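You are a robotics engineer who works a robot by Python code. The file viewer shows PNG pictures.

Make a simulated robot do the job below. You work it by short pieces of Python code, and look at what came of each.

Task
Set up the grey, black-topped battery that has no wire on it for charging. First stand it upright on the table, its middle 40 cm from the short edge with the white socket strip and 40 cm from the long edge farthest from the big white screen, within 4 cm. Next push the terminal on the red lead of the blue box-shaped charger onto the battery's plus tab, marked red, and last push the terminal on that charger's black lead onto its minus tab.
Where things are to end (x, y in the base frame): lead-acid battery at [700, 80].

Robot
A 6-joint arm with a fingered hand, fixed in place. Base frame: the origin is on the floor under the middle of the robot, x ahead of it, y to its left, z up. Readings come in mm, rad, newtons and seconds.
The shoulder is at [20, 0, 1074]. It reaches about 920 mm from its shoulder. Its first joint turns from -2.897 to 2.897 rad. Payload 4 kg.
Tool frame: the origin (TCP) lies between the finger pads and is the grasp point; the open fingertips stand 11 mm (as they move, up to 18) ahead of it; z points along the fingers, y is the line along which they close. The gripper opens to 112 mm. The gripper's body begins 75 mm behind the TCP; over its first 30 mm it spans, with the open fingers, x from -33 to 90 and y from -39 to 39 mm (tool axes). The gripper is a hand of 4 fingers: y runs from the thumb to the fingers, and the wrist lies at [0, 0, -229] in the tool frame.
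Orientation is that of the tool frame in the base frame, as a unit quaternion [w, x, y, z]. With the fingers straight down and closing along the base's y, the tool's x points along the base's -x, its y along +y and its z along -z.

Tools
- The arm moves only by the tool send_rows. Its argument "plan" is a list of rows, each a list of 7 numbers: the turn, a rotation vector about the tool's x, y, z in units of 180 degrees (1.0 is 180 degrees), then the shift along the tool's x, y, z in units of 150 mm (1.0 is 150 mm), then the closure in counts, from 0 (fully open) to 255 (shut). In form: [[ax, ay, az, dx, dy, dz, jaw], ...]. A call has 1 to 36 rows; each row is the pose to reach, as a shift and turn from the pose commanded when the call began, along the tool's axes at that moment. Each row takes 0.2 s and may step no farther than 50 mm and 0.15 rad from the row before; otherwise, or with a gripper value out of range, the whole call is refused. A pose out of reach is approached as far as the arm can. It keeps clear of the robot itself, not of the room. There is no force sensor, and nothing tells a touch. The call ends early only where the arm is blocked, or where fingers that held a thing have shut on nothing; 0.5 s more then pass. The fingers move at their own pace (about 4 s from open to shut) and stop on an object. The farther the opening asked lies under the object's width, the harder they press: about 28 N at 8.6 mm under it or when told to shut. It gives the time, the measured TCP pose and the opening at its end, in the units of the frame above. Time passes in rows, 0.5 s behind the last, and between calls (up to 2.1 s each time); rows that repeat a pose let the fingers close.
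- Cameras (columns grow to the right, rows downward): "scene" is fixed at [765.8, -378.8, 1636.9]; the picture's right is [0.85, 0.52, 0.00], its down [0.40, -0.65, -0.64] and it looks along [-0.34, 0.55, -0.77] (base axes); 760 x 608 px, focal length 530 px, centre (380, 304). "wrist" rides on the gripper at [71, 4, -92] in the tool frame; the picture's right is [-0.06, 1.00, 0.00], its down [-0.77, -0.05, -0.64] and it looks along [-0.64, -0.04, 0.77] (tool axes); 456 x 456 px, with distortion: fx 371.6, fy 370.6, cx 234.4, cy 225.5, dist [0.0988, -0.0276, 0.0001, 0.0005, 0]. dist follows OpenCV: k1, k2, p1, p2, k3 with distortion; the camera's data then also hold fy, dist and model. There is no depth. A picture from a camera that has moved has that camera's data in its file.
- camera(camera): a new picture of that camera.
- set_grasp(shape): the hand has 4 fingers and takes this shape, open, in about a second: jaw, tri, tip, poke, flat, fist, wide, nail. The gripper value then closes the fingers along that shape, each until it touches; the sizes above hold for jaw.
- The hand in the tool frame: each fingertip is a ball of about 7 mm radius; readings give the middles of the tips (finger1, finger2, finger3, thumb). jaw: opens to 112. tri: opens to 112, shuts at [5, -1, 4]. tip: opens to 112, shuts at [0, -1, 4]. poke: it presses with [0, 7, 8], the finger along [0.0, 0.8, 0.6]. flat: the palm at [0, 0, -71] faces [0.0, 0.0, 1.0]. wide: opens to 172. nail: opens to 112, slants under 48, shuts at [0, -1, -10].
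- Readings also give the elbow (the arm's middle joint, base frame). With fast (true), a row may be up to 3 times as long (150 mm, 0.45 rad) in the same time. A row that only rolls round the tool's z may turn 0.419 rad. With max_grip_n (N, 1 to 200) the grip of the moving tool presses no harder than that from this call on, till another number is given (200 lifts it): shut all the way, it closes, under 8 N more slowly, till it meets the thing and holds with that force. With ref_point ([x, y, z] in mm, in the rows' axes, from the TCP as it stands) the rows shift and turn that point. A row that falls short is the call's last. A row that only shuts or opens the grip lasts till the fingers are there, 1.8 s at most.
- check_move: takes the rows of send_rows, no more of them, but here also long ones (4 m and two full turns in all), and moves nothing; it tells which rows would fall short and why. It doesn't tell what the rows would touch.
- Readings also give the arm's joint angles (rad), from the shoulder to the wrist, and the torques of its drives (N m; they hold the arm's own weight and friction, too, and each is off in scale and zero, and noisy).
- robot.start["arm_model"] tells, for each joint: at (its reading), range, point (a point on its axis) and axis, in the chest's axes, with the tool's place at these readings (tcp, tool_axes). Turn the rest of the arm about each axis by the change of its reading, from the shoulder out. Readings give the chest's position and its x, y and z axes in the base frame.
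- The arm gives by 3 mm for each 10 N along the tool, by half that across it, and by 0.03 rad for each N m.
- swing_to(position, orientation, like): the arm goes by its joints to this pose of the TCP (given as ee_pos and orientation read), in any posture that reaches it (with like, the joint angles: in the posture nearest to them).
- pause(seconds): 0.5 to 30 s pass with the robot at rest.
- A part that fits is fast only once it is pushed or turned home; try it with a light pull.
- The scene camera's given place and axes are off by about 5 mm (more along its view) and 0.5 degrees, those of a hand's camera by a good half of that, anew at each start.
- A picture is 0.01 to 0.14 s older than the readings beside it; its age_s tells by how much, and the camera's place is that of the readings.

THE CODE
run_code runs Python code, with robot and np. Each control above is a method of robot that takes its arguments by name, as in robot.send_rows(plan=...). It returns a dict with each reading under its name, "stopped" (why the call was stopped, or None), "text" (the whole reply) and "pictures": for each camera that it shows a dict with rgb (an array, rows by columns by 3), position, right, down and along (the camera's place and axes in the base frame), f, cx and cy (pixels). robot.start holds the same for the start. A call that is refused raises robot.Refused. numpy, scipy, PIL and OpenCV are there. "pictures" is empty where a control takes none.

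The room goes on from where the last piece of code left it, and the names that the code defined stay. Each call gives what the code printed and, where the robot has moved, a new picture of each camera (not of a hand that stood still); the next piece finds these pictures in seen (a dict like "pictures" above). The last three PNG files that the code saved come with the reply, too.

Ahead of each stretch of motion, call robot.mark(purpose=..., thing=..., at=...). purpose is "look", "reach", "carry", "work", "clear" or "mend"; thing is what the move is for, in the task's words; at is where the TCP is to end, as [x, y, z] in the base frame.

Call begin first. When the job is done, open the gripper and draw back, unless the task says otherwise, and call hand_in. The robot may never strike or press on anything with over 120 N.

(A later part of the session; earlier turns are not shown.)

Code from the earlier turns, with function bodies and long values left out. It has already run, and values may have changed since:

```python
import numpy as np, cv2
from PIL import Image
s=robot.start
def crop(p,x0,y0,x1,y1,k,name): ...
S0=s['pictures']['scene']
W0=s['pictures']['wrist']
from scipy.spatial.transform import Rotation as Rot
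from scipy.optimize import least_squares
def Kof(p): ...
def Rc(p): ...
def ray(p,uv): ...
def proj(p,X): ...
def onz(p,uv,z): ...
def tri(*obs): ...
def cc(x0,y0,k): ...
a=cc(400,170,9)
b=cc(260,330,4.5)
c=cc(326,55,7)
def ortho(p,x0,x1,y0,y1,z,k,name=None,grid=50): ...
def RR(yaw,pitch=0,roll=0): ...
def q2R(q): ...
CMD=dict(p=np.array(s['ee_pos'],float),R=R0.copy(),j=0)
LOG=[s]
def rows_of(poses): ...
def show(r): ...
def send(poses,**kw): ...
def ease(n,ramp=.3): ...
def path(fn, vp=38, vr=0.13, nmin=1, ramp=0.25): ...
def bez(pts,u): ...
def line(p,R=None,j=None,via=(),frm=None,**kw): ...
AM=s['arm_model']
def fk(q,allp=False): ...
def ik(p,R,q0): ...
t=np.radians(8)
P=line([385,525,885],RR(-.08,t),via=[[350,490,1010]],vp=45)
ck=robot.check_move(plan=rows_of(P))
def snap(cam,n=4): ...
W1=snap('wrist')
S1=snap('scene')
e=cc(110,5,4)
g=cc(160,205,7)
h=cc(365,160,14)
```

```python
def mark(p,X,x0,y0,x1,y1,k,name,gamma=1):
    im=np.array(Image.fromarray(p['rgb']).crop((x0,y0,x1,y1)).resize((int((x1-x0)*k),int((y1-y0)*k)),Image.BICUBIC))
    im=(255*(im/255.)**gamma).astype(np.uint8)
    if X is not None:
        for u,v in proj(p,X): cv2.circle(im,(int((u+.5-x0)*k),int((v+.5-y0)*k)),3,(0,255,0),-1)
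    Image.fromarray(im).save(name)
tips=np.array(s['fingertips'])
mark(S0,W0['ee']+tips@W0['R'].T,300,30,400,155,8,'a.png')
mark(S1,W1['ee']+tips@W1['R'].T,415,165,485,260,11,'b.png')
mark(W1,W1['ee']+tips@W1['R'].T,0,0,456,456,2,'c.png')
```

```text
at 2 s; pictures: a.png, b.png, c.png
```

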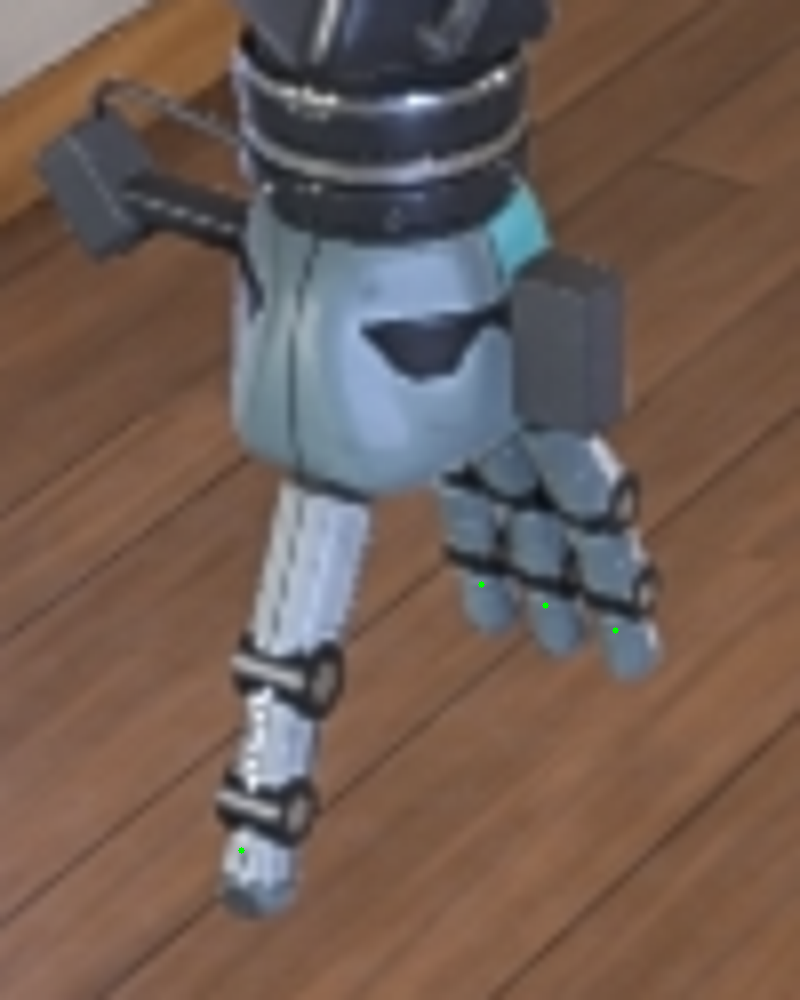

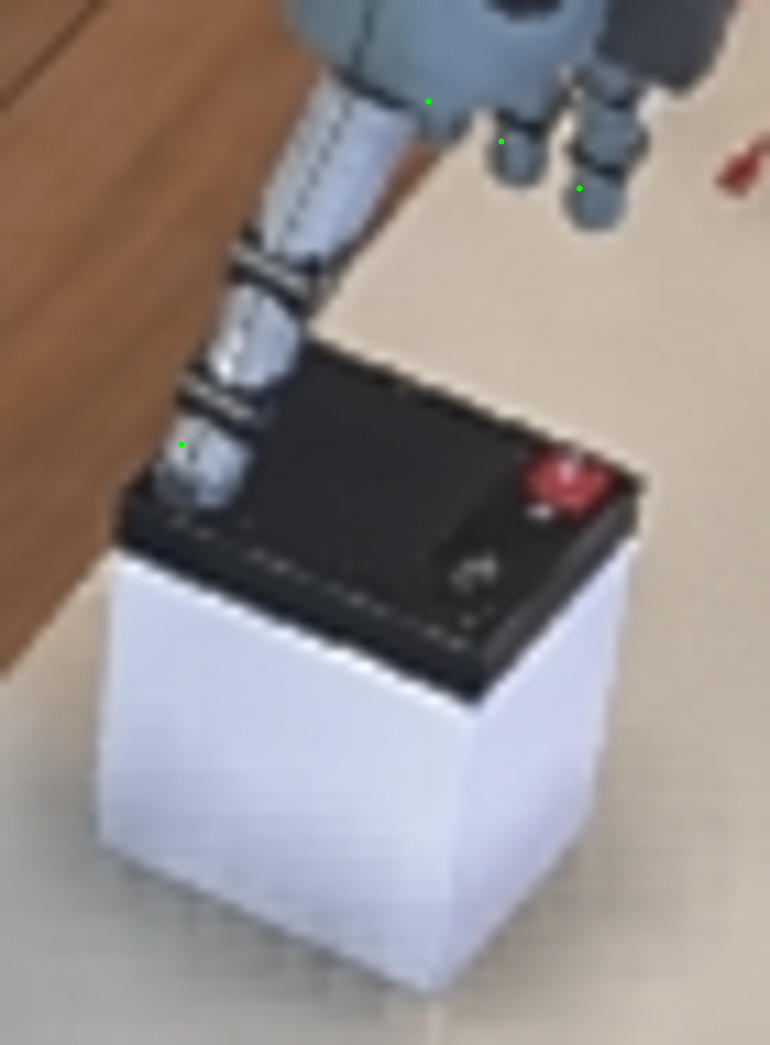

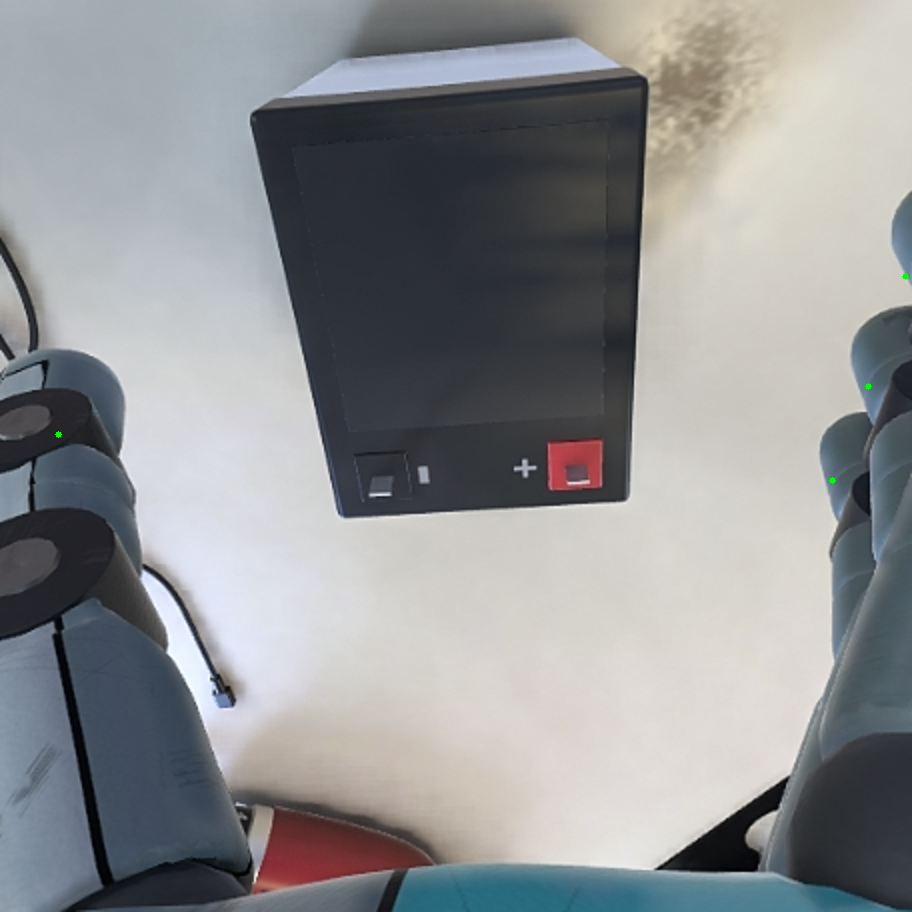

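```python
from scipy.ndimage import map_coordinates,gaussian_filter1d
def edge(p,uv,n,w=3.):
    im=p.get('f32',p['rgb'].astype(np.float32));ts=np.arange(-w-1.5,w+1.51,.1);n=np.array(n,float)/np.linalg.norm(n)
    pr=np.array([map_coordinates(im[...,k],[uv[1]+ts*n[1],uv[0]+ts*n[0]],order=1,mode='nearest') for k in range(3)])
    gq=np.linalg.norm(gaussian_filter1d(pr,6,axis=1,order=1),axis=0);gq[np.abs(ts)>w]=0;i=gq.argmax()
    return np.array(uv)+ts[i]*n,gq[i]*10
def arc(p,cen,r,a0,a1,n=8,w=4):
    return [edge(p,(cen[0]+r*np.cos(x),cen[1]-r*np.sin(x)),(np.cos(x),-np.sin(x)),w)[0] for x in np.radians(np.linspace(a0,a1,n))]
SIL=[(tips[3],arc(W1,(34,201),28,0,95),1),(tips[1],arc(W1,(452,180),26,90,190),0),(tips[2],arc(W1,(433,229),23,95,185),0),(tips[0],arc(W1,(474,119),28,138,190,5),0)]
im=np.array(Image.fromarray(W1['rgb']).resize((1368,1368),Image.BICUBIC))
for _,ps,_ in SIL:
    for u,v in ps: cv2.circle(im,(int((u+.5)*3),int((v+.5)*3)),2,(255,0,0),-1)
Image.fromarray(im[240:800]).save('a.png')
TC0=np.array([71.1,5.85,-90.8]);RC0=Rot.from_matrix(np.array([w['R'].T@Rc(w) for w in (W0,W1)])).mean().as_matrix()
sa=cc(300,30,8);sb=cc(415,165,11)
STIP=[(W0,tips[3],sa(257,882)),(W0,tips[0],sa(490,606)),(W0,tips[1],sa(559,629)),(W0,tips[2],sa(631,654)),
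      (W1,tips[3],sb(197,473)),(W1,tips[1],sb(516,159)),(W1,tips[2],sb(593,203))]
PTS={
'b1':[(S0,a(217,642)),(W0,c(245,145)),(W1,e(238,97))],
'b2':[(W1,e(712,54)),(W0,c(650,133))],
'b3':[(S0,a(490,772)),(W0,c(135,622))],
'plus':[(W1,g(719,205)),(W0,h(620,233)),(S0,cc(445,198,28)(537,379))],
'minus':[(W1,g(364,228)),(W0,h(315,237))],
'mt':[(W1,g(211,296)),(W0,h(218,288))],
'red':[(W1,g(896,195)),(S0,cc(445,198,28)(608,300))],
'l1':[(S0,a(229,402)),(W0,c(393,338))],
'l2':[(S0,a(524,535)),(W0,c(250,860))],
'probe':[(S0,b(828,272)),(W0,(118.5,239))],
'drill':[(S0,(496,348)),(W0,(202,265.5))],
'plug':[(S0,(501,313.3)),(W0,(264,240)),(W1,(112,348.5))]}
def toolpose(w):
    R=Rot.from_matrix(Rc(w)).as_matrix()@RC0.T;return w['position']-R@TC0,R
def adjS(p,x):
    q=dict(p);R=Rot.from_rotvec(x[3:]).as_matrix()@Rot.from_matrix(Rc(S0)).as_matrix();q.update(position=S0['position']+x[:3],right=R[:,0],down=R[:,1],along=R[:,2]);return q
def adjW(p,x,tool=False,dx=np.zeros(6)):
    q=dict(p);tp,tR=(np.zeros(3),np.eye(3)) if tool else toolpose(p)
    tp=tp+dx[:3];tR=Rot.from_rotvec(dx[3:]).as_matrix()@tR
    R=tR@Rot.from_rotvec(x[3:]).as_matrix()@RC0;q.update(position=tp+tR@(TC0+x[:3]),right=R[:,0],down=R[:,1],along=R[:,2]);return q
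def BA(extra=None,verbose=True):
    names=list(PTS);X0=np.array([tri(*PTS[n])[0] for n in names])
    views=[]
    for n in names:
        for p,_ in PTS[n]:
            if 'dist' in p and not any(p is v for v in views):views.append(p)
    nv=len(views)
    def f(x):
        xs,xw,rad=x[:6],x[6:12],x[12:14];zt=x[14];dv=x[15:15+6*nv].reshape(-1,6);X=x[15+6*nv:].reshape(-1,3)
        Sc=adjS(S0,xs);Wc={id(v):adjW(v,xw,dx=dv[i]) for i,v in enumerate(views)};Wt=adjW(W1,xw,True)
        r=[xs[:3]/5,xs[3:]/.008,xw[:3]/3,xw[3:]/.005,(rad-[7,8])/.5,dv[:,:3].ravel()/.3,dv[:,3:].ravel()/.001]
        for n,Xi in zip(names,X):
            for p,uv in PTS[n]: r.append((proj(Wc.get(id(p),Sc),Xi)[0]-uv)/.5)
        for w,tp,uv in STIP: r.append((proj(Sc,w['ee']+w['R']@tp)[0]-uv)/.6)
        for tp,ps,k in SIL:
            for uv in ps:
                o,v=ray(Wt,uv);r.append([(np.linalg.norm(np.cross(tp-o,v))-rad[k])/.5])
        D=dict(zip(names,X));r.append([(D[n][2]-zt-hh)/sg for n,hh,sg in ONT])
        return np.concatenate(r)
    o=least_squares(f,np.r_[np.zeros(12),7,8,735,np.zeros(6*nv),X0.ravel()],x_scale='jac',loss='soft_l1');x=o.x
    sd=np.sqrt(np.diag(np.linalg.inv(o.jac.T@o.jac)))
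    print('cost',o.cost,len(o.fun),'\nscene',x[:6],sd[:6],'\nwrist',x[6:12],sd[6:12],'\nrad',x[12:14],'zt',x[14],sd[14])
    D=dict(zip(names,x[15+6*nv:].reshape(-1,3)))
    if verbose:
        for n in D:print(n,D[n])
    return x[:6],x[6:12],x[14],D
ONT=[('b1',.5,1),('b2',.5,1),('b3',.5,1),('plug',3,1),('probe',4.5,1.5)]
XS,XW,ZT,D=BA()
for z in (ZT+98,ZT+100,ZT+102):
    Q=np.array([onz(adjW(W1,XW),e(*q),z) for q in [(60,212),(859,142),(819,982),(238,1019)]])
    print(z,Q.mean(0),[np.linalg.norm(Q[i]-Q[i-1]).round(1) for i in range(4)],np.arctan2(*(Q[2]+Q[3]-Q[0]-Q[1])[[1,0]]))
Sc=adjS(S0,XS);print('corner',onz(Sc,(167,520),ZT),onz(Sc,(569,45),ZT),onz(Sc,(278,607),ZT))
```

```text
cost 9.464046139830259 128 
scene [-2.272 -0.045  3.726 -0.002  0.006 -0.003] [4.413 3.087 3.463 0.003 0.003 0.003] 
wrist [-5.855 -3.697 -0.01  -0.002  0.    -0.001] [0.438 0.472 0.69  0.002 0.002 0.003] 
rad [6.726 8.171] zt 740.5983660765029 1.261830749301415
b1 [348.988 491.064 741.398]
b2 [353.286 557.685 740.896]
b3 [436.817 485.157 741.21 ]
plus [428.303 530.866 841.953]
minus [427.1   507.627 841.734]
mt [426.71  498.237 848.244]
red [429.045 542.249 842.059]
l1 [348.484 491.095 825.763]
l2 [436.88  485.434 825.417]
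probe [585.087 137.616 745.239]
drill [635.698 269.007 764.69 ]
plug [604.051 374.876 743.327]
838.5983660765029 [396.389 522.172 838.598] [np.float64(89.7), np.float64(69.7), np.float64(89.2), np.float64(70.1)] -0.06417887998625363
840.5983660765029 [395.534 522.323 840.598] [np.float64(88.5), np.float64(68.7), np.float64(88.0), np.float64(69.2)] -0.06417887998625377
842.5983660765029 [394.679 522.473 842.598] [np.float64(87.2), np.float64(67.8), np.float64(86.8), np.float64(68.2)] -0.06417887998625256
corner [ 305.411 -317.894  740.598] [ 309.597 1712.354  740.598] [ 542.54  -322.423  740.598]
at 2 s; pictures: a.png
```

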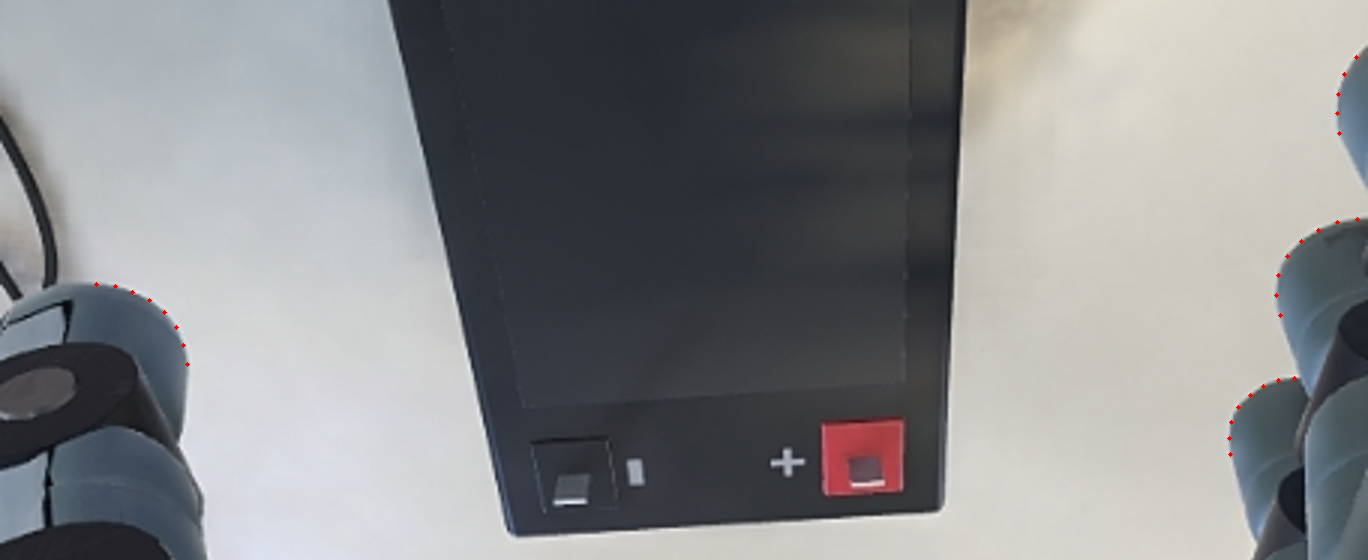

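```python
robot.mark(purpose='reach',thing='grey, black-topped battery',at=[396,522,812])
r=send(line([396,521.5,812],RR(-.064,t),j=35,via=[[396,521.5,865]],vp=28))
W2=snap('wrist')
r=send([(CMD['p'],CMD['R'],255)])
W3=snap('wrist')
crop(W2,0,0,456,456,2,'a.png')
```

```text
{'stopped': None, 'time_s': 3.6, 'ee_pos': [397.6, 521.7, 810.7], 'orientation': [-0.069, 0.032, 0.997, 0.001], 'gripper_width': 96.1, 'fingertips': [[19.5, 52.1, 5.0], [-0.6, 52.0, 5.1], [-19.5, 52.1, 4.9], [0.2, -50.5, 5.0]], 'joint angles': [-0.874, 1.279, 0.0, 0.799, -0.264, 1.134, -0.4], 'joint torques': [-0.6, -25.64, 1.39, -4.73, -0.02, -0.13, 0.06]}
 err [ 1.6  0.2 -1.3] [-0.003 -0.001 -0.   ]
{'stopped': None, 'time_s': 6.3, 'ee_pos': [397.5, 521.8, 810.7], 'orientation': [-0.068, 0.031, 0.997, 0.004], 'gripper_width': 62.7, 'fingertips': [[19.3, 38.8, 5.6], [0.2, 39.1, 4.1], [-18.7, 39.1, 4.8], [0.2, -38.5, 3.0]], 'joint angles': [-0.873, 1.276, 0.0, 0.806, -0.264, 1.127, -0.4], 'joint torques': [-0.87, -26.94, 1.27, -5.8, -0.23, -0.58, 0.12]}
 err [ 1.5  0.3 -1.3] [ 0.004 -0.004  0.002]
at 6 s; pictures: scene, wrist, a.png
```

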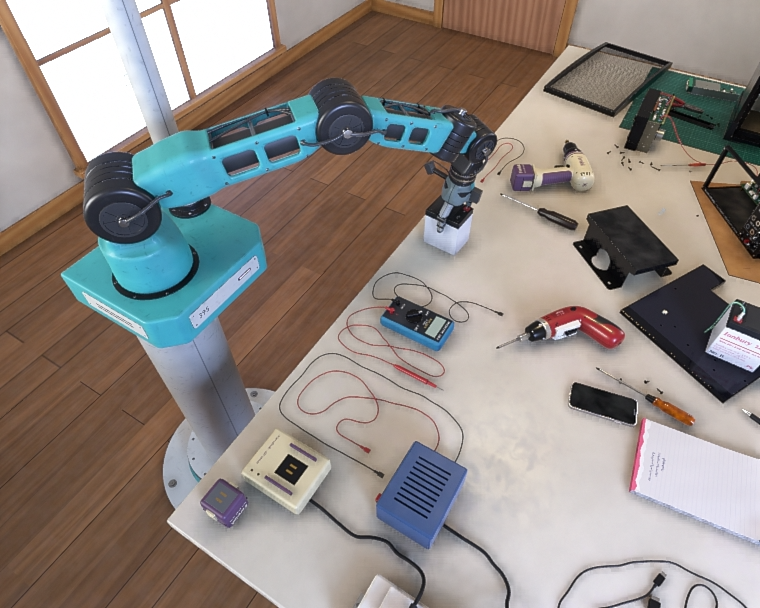

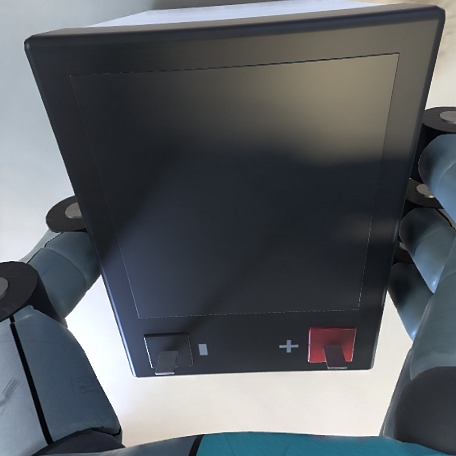

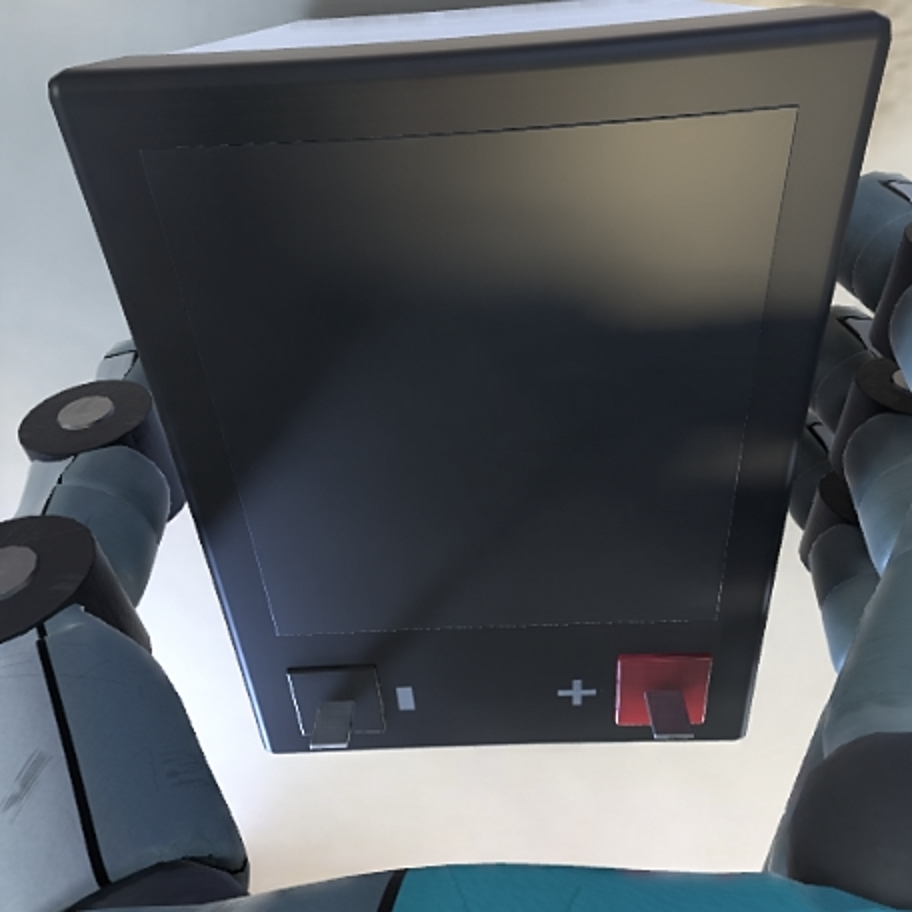

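```python
crop(W2,135,322,215,382,13,'b.png');crop(W2,272,318,377,378,10,'c.png')
Sc=adjS(S1,XS)
ortho(Sc,480,800,-110,180,ZT+1,3.4,'a.png',grid=20)
for w in (W0,W1,W2,W3): print(w['R'].T@(w['position']-w['ee']))
```

```text
[ 70.881   5.7   -90.558]
[ 71.298   6.02  -91.059]
[ 70.336   6.031 -93.32 ]
[ 70.885   5.895 -92.504]
at 6 s; pictures: b.png, c.png, a.png
```

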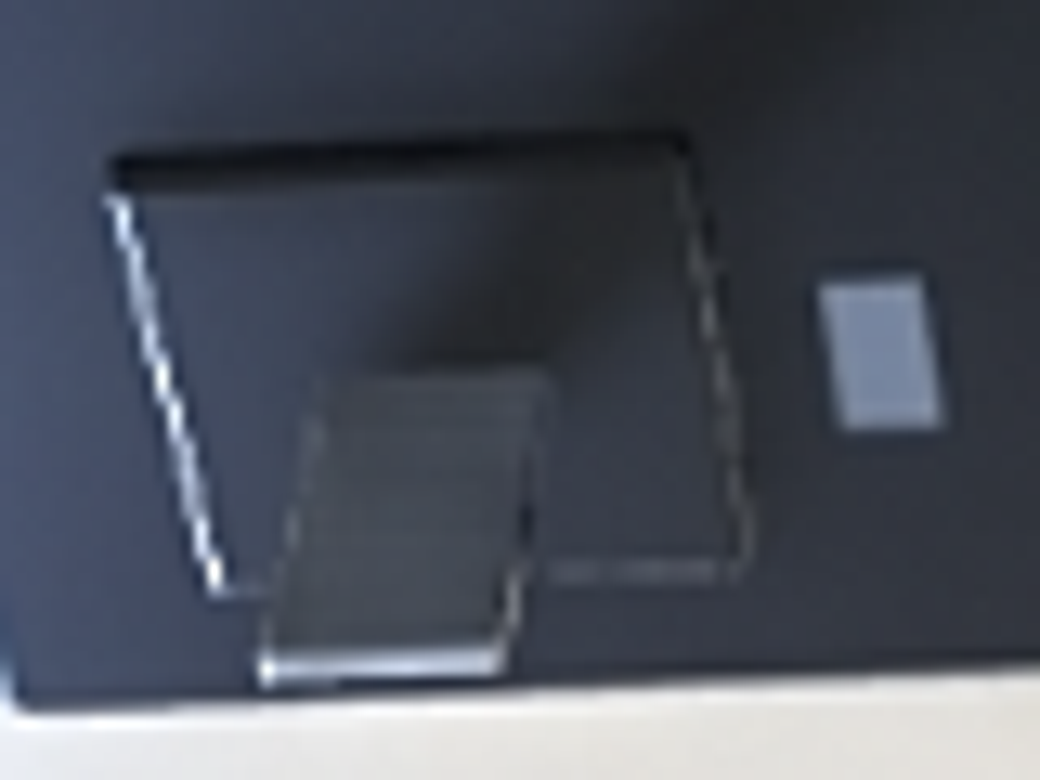

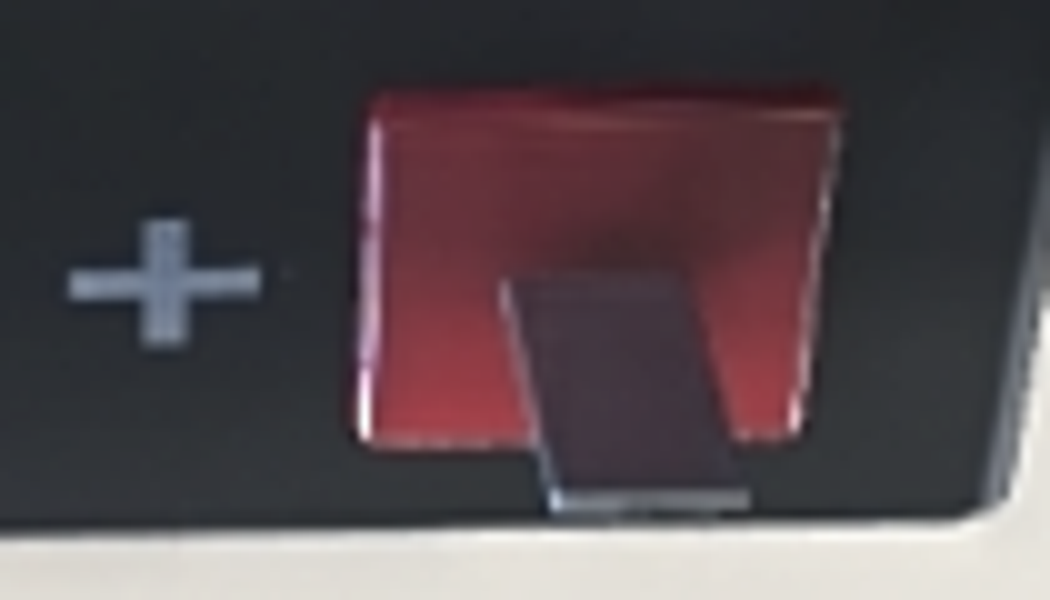

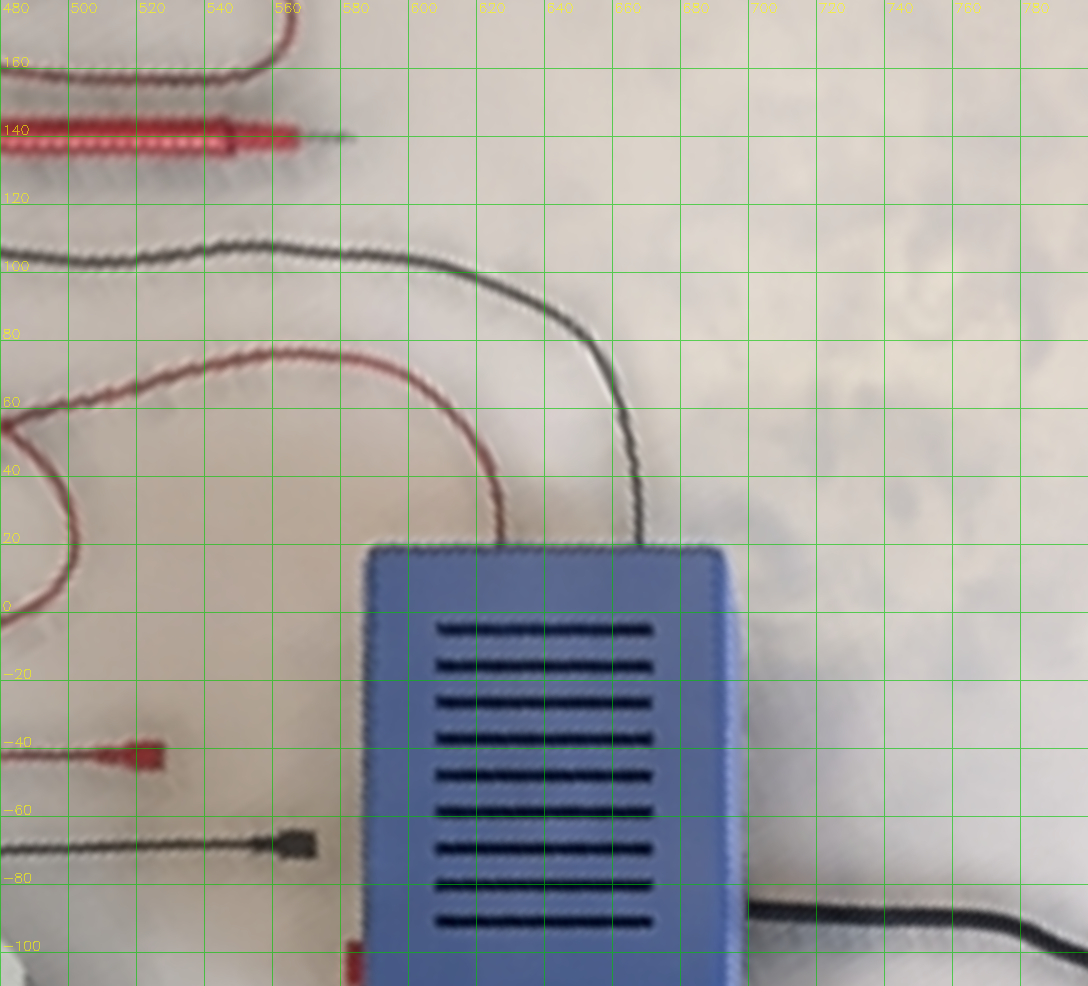

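```python
robot.mark(purpose='carry',thing='grey, black-topped battery',at=[712,91,812])
r=send(line([396,521.5,840],vp=12))
W4=snap('wrist')
```

```text
{'stopped': None, 'time_s': 7.4, 'ee_pos': [397.2, 521.4, 839.3], 'orientation': [-0.07, 0.032, 0.997, 0.0], 'gripper_width': 62.8, 'fingertips': [[19.3, 38.8, 5.6], [0.2, 39.1, 4.1], [-18.7, 39.1, 4.8], [0.2, -38.5, 3.0]], 'joint angles': [-0.873, 1.227, 0.0, 0.822, -0.279, 1.164, -0.384], 'joint torques': [-0.79, -35.13, 1.47, -9.48, -0.5, 0.09, 0.08]}
 err [ 1.2 -0.1 -0.7] [-0.004  0.001  0.   ]
at 7 s; pictures: scene, wrist
```

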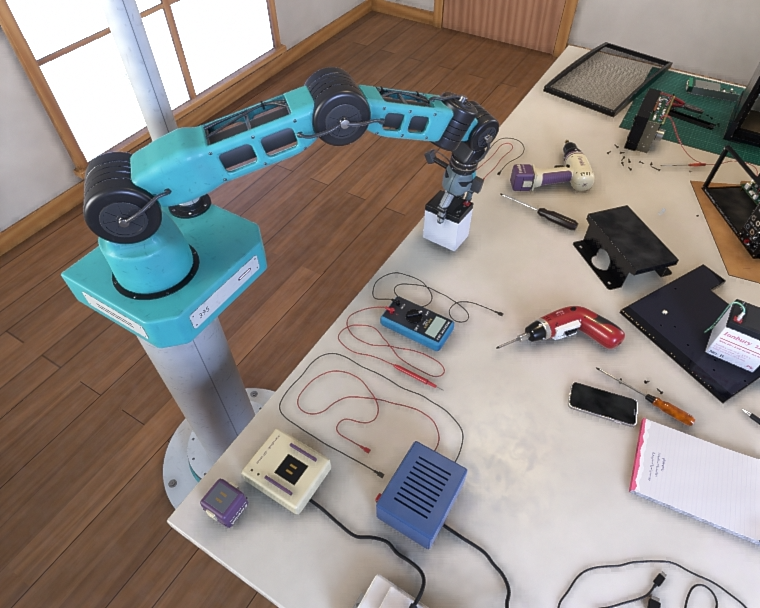

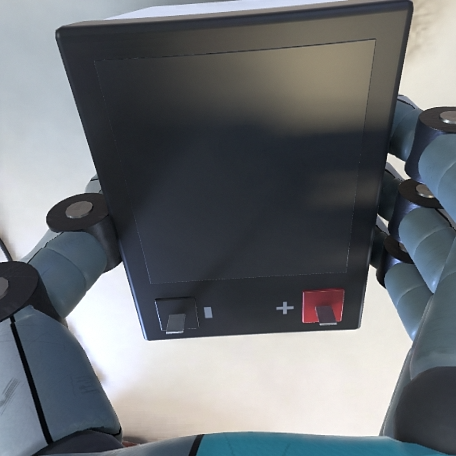

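```python
W5=snap('wrist');S5=snap('scene')
print(robot.camera(camera='wrist')['text'])
Image.fromarray(np.hstack([W3['rgb'],W4['rgb'],W5['rgb']])).save('a.png')
crop(S5,410,160,490,265,9,'b.png')
def blob(p,uv,r=8):
    im=p.get('f32',p['rgb'].astype(np.float32)).min(2);u,v=int(round(uv[0])),int(round(uv[1]));w=im[v-r:v+r+1,u-r:u+r+1]
    w=np.clip(w-(np.median(w)+.2*(w.max()-np.median(w))),0,None);Y,X=np.mgrid[v-r:v+r+1,u-r:u+r+1];return np.array([(w*X).sum(),(w*Y).sum()])/w.sum()
for w,m,pl in [(W1,(211.5,237),(262,234)),(W2,(202,349),(288,346)),(W3,(203,349),(288,346)),(W4,(208,313),(284,308)),(W5,(208,313),(284,308))]:
    m=blob(w,m,8);pl=blob(w,pl,11);q=adjW(w,XW,True);o,v1=ray(q,m);_,v2=ray(q,pl)
    n=RR(0,t)[2];d1=v1/(v1@-n);d2=v2/(v2@-n);k=23.3/np.linalg.norm(d1-d2);print(m,pl,RR(0,t)@(o+k*(d1+d2)/2))
```

```text
taken
[211.387 236.863] [262.07  233.571] [ 42.067  -3.908 -43.017]
[202.339 348.789] [287.757 345.966] [30.633 -0.772 29.838]
[202.649 349.016] [288.086 345.912] [30.625 -0.688 29.877]
[207.676 312.169] [284.6   307.744] [29.73  -0.185 16.798]
[207.707 312.038] [284.574 307.628] [29.759 -0.184 16.717]
at 7 s; pictures: a.png, b.png
```

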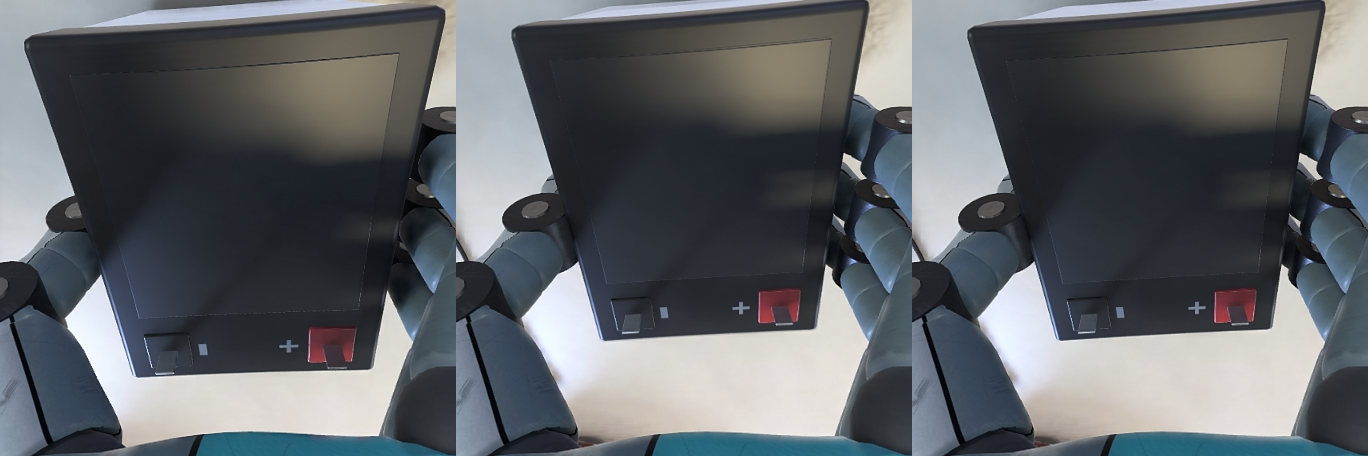

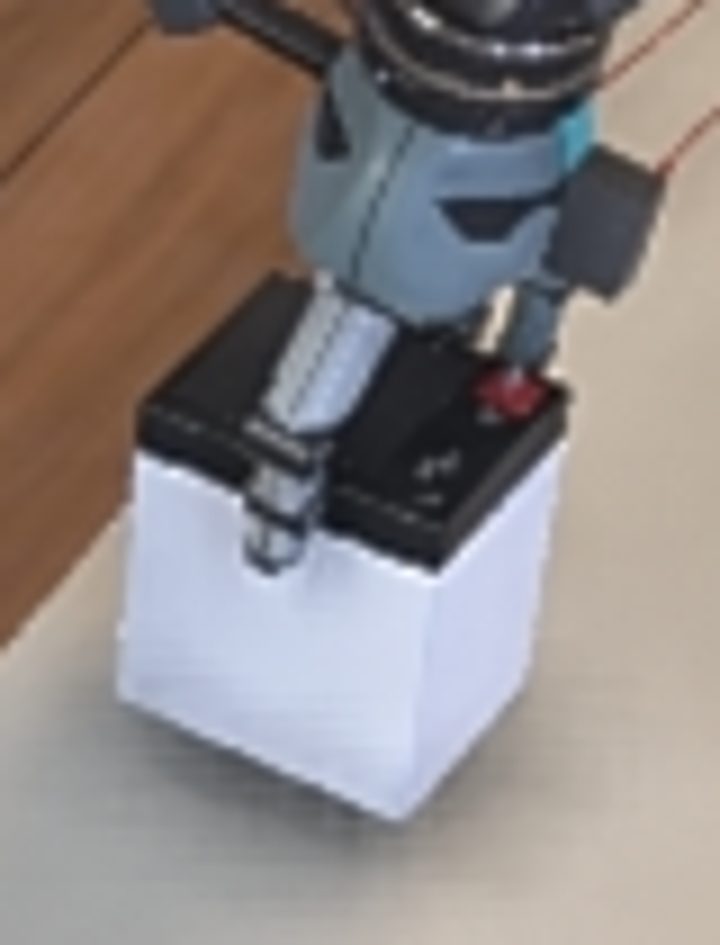

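```python
def bh(w,m=(208,313),pl=(284,308)):
    m=blob(w,m,8);pl=blob(w,pl,11);q=adjW(w,XW,True);o,v1=ray(q,m);_,v2=ray(q,pl)
    n=RR(0,t)[2];d1=v1/(v1@-n);d2=v2/(v2@-n);k=23.3/np.linalg.norm(d1-d2);return m,pl,RR(0,t)@(o+k*(d1+d2)/2)
for i in range(6):
    rr=robot.camera(camera='wrist');w=rr['pictures']['wrist'];print(rr.get('time_s'),w['age_s'],w['position'],bh(w))
r=robot.pause(seconds=1.0);LOG.append(r);show(r)
W6=snap('wrist');print(bh(W6))
```

```text
None 0.018 [339.4 529.  941. ] (array([207.702, 312.027]), array([284.574, 307.632]), array([29.755, -0.185, 16.72 ]))
None 0.018 [339.4 529.  941. ] (array([207.714, 312.033]), array([284.564, 307.627]), array([29.777, -0.185, 16.698]))
None 0.018 [339.4 529.  941. ] (array([207.703, 312.022]), array([284.55 , 307.624]), array([29.779, -0.189, 16.693]))
None 0.018 [339.4 529.  941. ] (array([207.707, 312.03 ]), array([284.554, 307.645]), array([29.784, -0.188, 16.694]))
None 0.018 [339.4 529.  941. ] (array([207.711, 312.037]), array([284.555, 307.628]), array([29.783, -0.187, 16.693]))
None 0.018 [339.4 529.  941. ] (array([207.714, 312.034]), array([284.57 , 307.618]), array([29.769, -0.184, 16.705]))
{'stopped': None, 'time_s': 8.4, 'ee_pos': [397.3, 521.6, 839.6], 'orientation': [-0.07, 0.032, 0.997, 0.0], 'gripper_width': 62.8, 'fingertips': [[18.7, 40.3, 5.7], [0.2, 39.1, 4.1], [-18.7, 39.1, 4.8], [0.2, -38.5, 3.0]], 'joint angles': [-0.873, 1.227, 0.0, 0.822, -0.278, 1.164, -0.384], 'joint torques': [-0.41, -34.64, 1.33, -8.93, -0.49, 0.21, 0.13]}
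 err [ 1.3  0.1 -0.4] [-0.004  0.001  0.   ]
(array([207.91 , 311.582]), array([284.697, 307.055]), array([29.702, -0.13 , 16.564]))
at 8 s; pictures: scene, wrist
```

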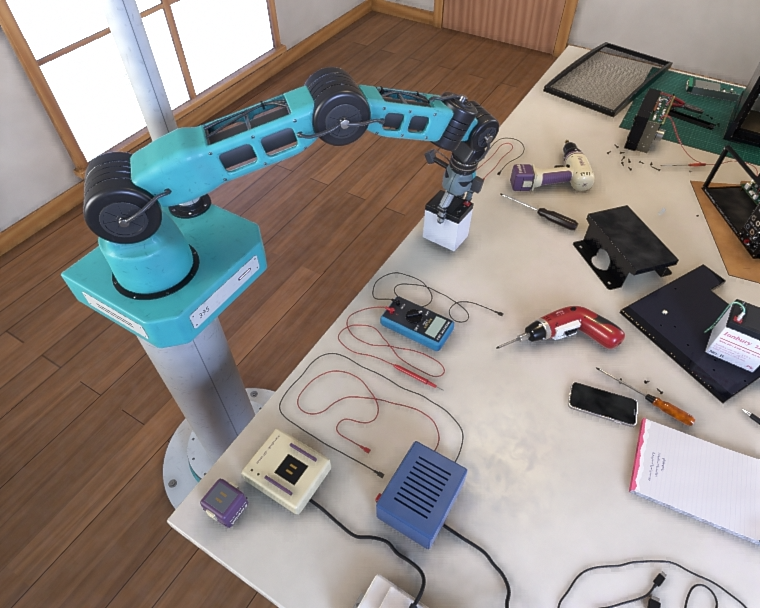

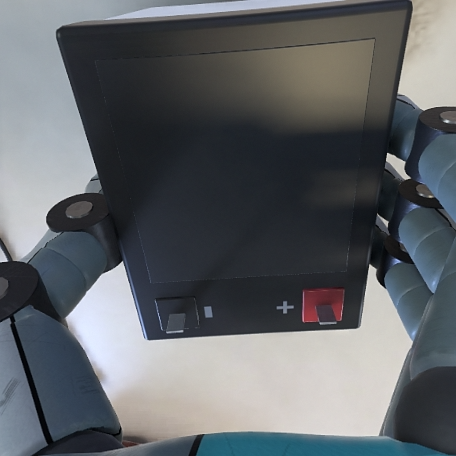

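```python
YB=-np.pi+np.arctan2(91,693)
def carry(u):
    p=bez([[396,521.5,840],[410,500,905],[520,400,895],[620,260,900],[700,110,905],[712,91,845]],u)
    return p,RR(-.064+(YB+.064)*u,t),255
q=np.array(LOG[-1]['joint angles'])
for u in np.linspace(0,1,11):
    q,er=ik(*carry(u)[:2],q);print(carry(u)[0],q,er)
P=path(lambda u:carry(.33*u),vp=30,vr=.125,ramp=.35);print(len(P),robot.check_move(plan=rows_of(P))['text'])
r=send(P);W7=snap('wrist');print(bh(W7))
```

```text
[396.  521.5 840. ] [-0.872  1.224  0.     0.826 -0.284  1.16  -0.377] 0.0
[411.587 503.282 865.848] [-0.828  1.137  0.     0.937 -0.29   1.103 -0.126] 0.0
[440.645 471.65  881.378] [-0.759  1.07   0.     1.034 -0.276  1.043  0.08 ] 0.0
[478.342 428.941 890.181] [-0.67   1.024  0.     1.109 -0.255  0.988  0.263] 0.0
[520.676 377.676 894.723] [-0.568  0.997  0.     1.152 -0.233  0.946  0.433] 0.0
[564.312 320.703 896.406] [-0.461  0.991  0.     1.157 -0.212  0.924  0.601] 0.0
[606.428 261.344 895.637] [-0.356  1.007  0.     1.124 -0.188  0.921  0.773] 0.0
[644.547 203.535 891.891] [-0.263  1.043  0.     1.056 -0.16   0.934  0.954] 0.0
[676.379 151.97  883.782] [-0.189  1.096  0.     0.963 -0.123  0.958  1.145] 0.0
[699.662 112.244 869.124] [-0.143  1.161  0.     0.866 -0.069  0.98   1.349] 0.0
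[712.  91. 845.] [-0.131  1.228  0.     0.793  0.     0.98   1.571] 0.0
11 every row is in reach
fingertips at the last pose, as now bent (base frame): [[516.0, 452.0, 889.0], [525.0, 435.0, 886.0], [535.0, 419.0, 884.0], [458.0, 395.0, 888.0]]
{'stopped': None, 'time_s': 10.9, 'ee_pos': [491.6, 414.1, 890.6], 'orientation': [-0.06, 0.493, 0.867, 0.034], 'gripper_width': 62.8, 'fingertips': [[18.7, 40.3, 5.7], [0.2, 39.1, 4.1], [-18.7, 39.1, 4.8], [0.2, -38.5, 3.0]], 'joint angles': [-0.641, 1.014, 0.0, 1.127, -0.241, 0.972, 0.304], 'joint torques': [-1.1, -32.39, 1.4, -9.37, -0.59, -0.23, 0.07]}
 err [ 0.881 -0.238 -1.307] [-0.001 -0.001  0.002]
(array([207.915, 311.759]), array([284.798, 307.005]), array([29.594, -0.114, 16.701]))
at 11 s; pictures: scene, wrist
```

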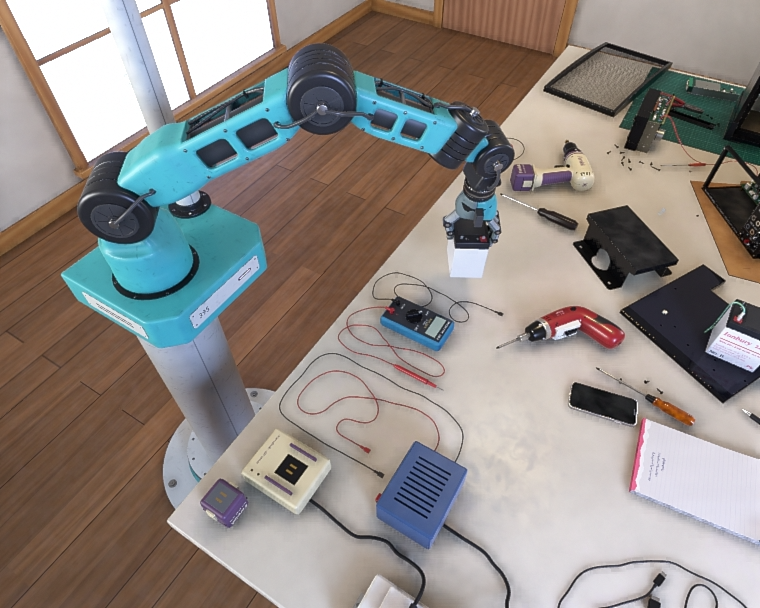

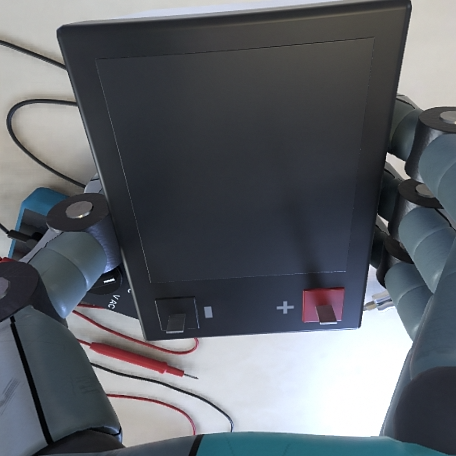

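```python
P=path(lambda u:carry(.33+.67*u),vp=32,vr=.135,ramp=.2);print(len(P),robot.check_move(plan=rows_of(P))['text'])
r=send(P);W8=snap('wrist');S8=snap('scene');print(bh(W8))
crop(S8,420,300,580,490,5.5,'a.png')
```

```text
18 every row is in reach
fingertips at the last pose, as now bent (base frame): [[738.0, 54.0, 842.0], [719.0, 53.0, 840.0], [700.0, 50.0, 837.0], [708.0, 130.0, 842.0]]
{'stopped': None, 'time_s': 14.9, 'ee_pos': [713.7, 91.2, 844.0], 'orientation': [-0.007, 0.995, 0.064, 0.071], 'gripper_width': 62.8, 'fingertips': [[18.7, 40.3, 5.7], [0.2, 39.1, 4.1], [-18.7, 39.1, 4.8], [0.2, -38.5, 3.0]], 'joint angles': [-0.129, 1.23, 0.0, 0.789, -0.009, 0.981, 1.58], 'joint torques': [-0.5, -36.25, 1.52, -9.77, -0.02, -0.83, 0.1]}
 err [ 1.7  0.2 -1. ] [ 0.005 -0.003 -0.002]
(array([207.967, 311.214]), array([284.679, 306.648]), array([29.677, -0.121, 16.428]))
at 15 s; pictures: scene, wrist, a.png
```

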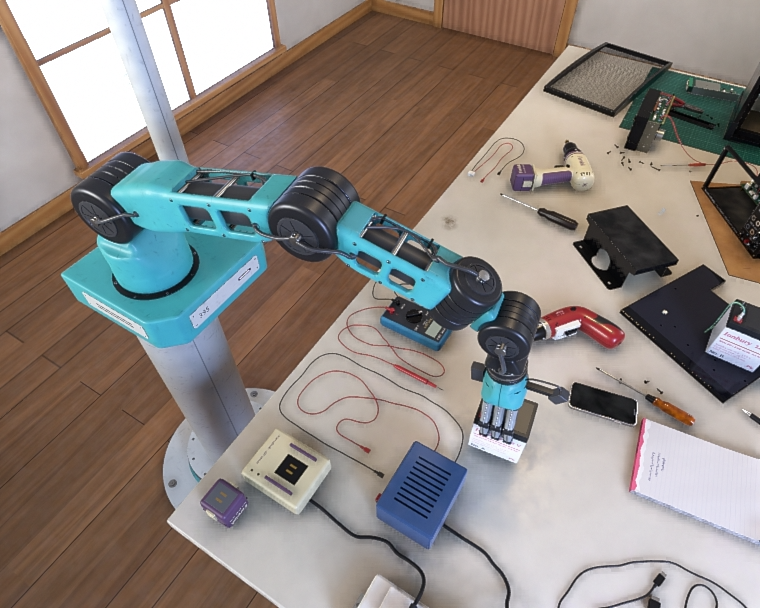

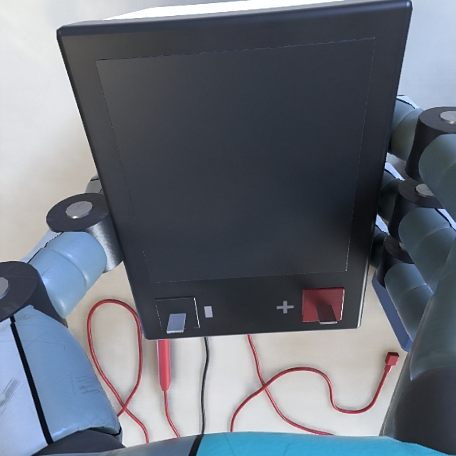

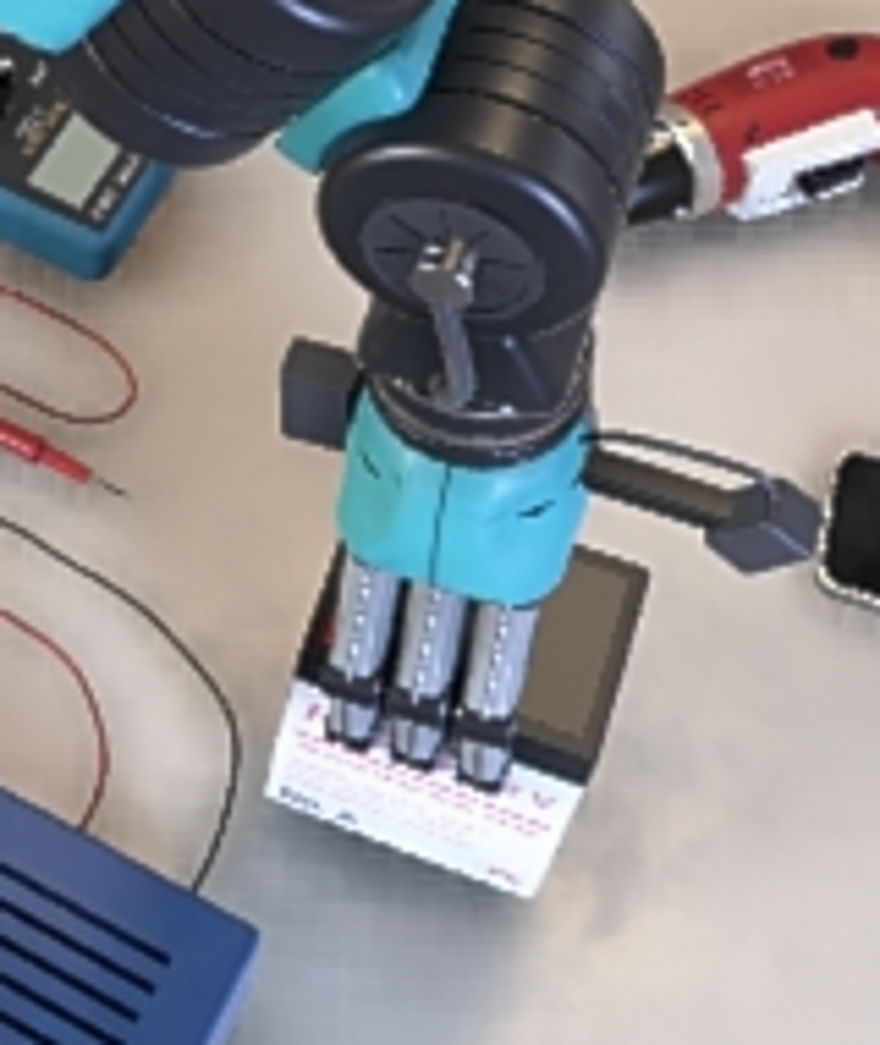

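```python
R_=CMD['R']
r=send([([712,91,z],R_,255) for z in (841,835,830,826.5,824.5,823.8)])
W9=snap('wrist');print(bh(W9))
robot.mark(purpose='clear',thing='grey, black-topped battery',at=[700,89,885])
r=send([(CMD['p'],R_,40)])
W10=snap('wrist');S10=snap('scene');print(bh(W10))
```

```text
{'stopped': None, 'time_s': 16.4, 'ee_pos': [713.2, 90.9, 825.1], 'orientation': [-0.004, 0.995, 0.064, 0.07], 'gripper_width': 62.8, 'fingertips': [[18.7, 40.3, 5.7], [0.2, 39.1, 4.1], [-18.7, 39.1, 4.8], [0.2, -38.5, 3.0]], 'joint angles': [-0.131, 1.262, 0.0, 0.787, 0.003, 0.953, 1.567], 'joint torques': [-0.77, -32.66, 1.37, -8.87, 0.03, -0.89, 0.16]}
 err [ 1.2 -0.1  1.3] [-0.001 -0.001 -0.002]
(array([207.548, 311.766]), array([284.476, 307.444]), array([29.641, -0.217, 16.74 ]))
{'stopped': None, 'time_s': 18.2, 'ee_pos': [712.3, 91.5, 823.2], 'orientation': [-0.005, 0.995, 0.065, 0.071], 'gripper_width': 93.1, 'fingertips': [[19.5, 54.6, 4.0], [0.9, 54.3, 4.3], [-18.3, 54.6, 3.7], [0.5, -56.0, 3.2]], 'joint angles': [-0.129, 1.265, 0.0, 0.785, -0.005, 0.949, 1.573], 'joint torques': [-0.56, -25.49, 1.48, -5.38, 0.05, -0.25, 0.13]}
 err [ 0.3  0.5 -0.6] [ 0.001 -0.003 -0.   ]
(array([202.232, 314.33 ]), array([279.512, 310.806]), array([29.961, -1.784, 17.558]))
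at 18 s; pictures: scene, wrist
```

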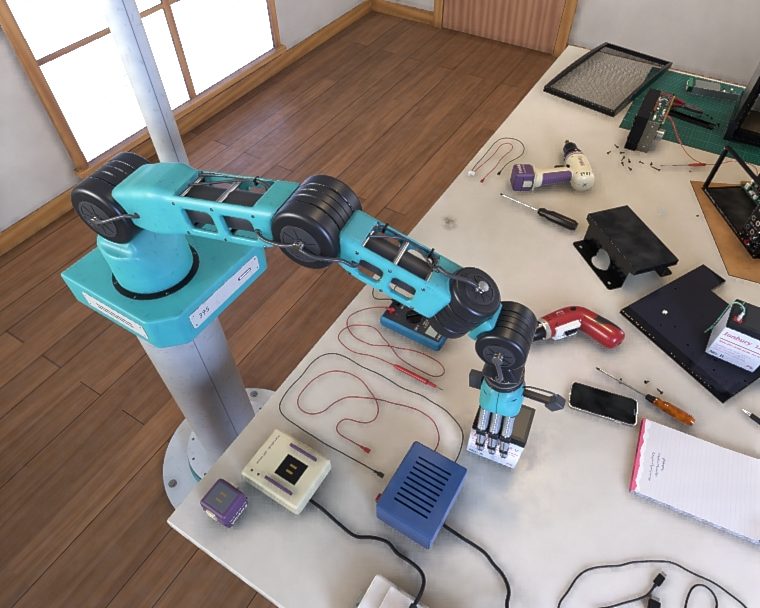

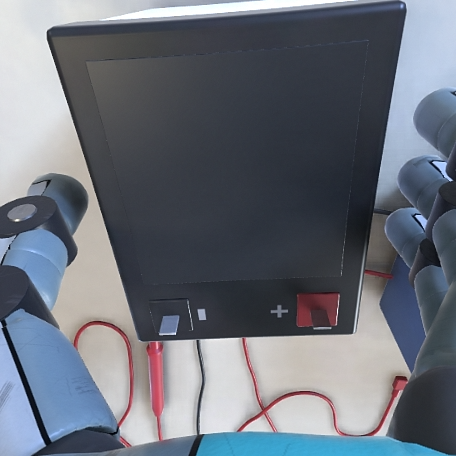

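```python
robot.mark(purpose='reach',thing="terminal on the charger's red lead",at=[521,-42,750])
p0=CMD['p'].copy()
def sm(x): x=np.clip(x,0,1);return x*x*(3-2*x)
def f(u):
    p=bez([p0,[712,91,925],[660,60,920],[560,0,910],[520,-42,880],[519,-42,815]],u)
    k=sm((u-.04)/.96)
    return p,RR(YB*(1-k),t*(1-k)),40
P=path(f,vp=40,vr=.146,ramp=.12);print(len(P),robot.check_move(plan=rows_of(P))['text'])
for p,R,j in P[:8]:print(p,Rot.from_matrix(R@CMD['R'].T).magnitude())
```

```text
24 every row is in reach
fingertips at the last pose, as now bent (base frame): [[501.0, 12.0, 811.0], [520.0, 12.0, 811.0], [539.0, 12.0, 810.0], [520.0, -98.0, 812.0]]
[711.748  90.85  834.452] 0.0
[707.534  88.329 862.576] 0.02693995858015452
[696.537  81.691 884.98 ] 0.16478572153515145
[686.154  75.351 894.855] 0.30931729799209556
[676.086  69.134 900.555] 0.45384671906133406
[666.183  62.953 904.048] 0.5983627393689499
[656.395  56.775 906.117] 0.7428745822853061
[646.702  50.587 907.162] 0.8873815030737559
at 18 s; pictures: scene, wrist
```

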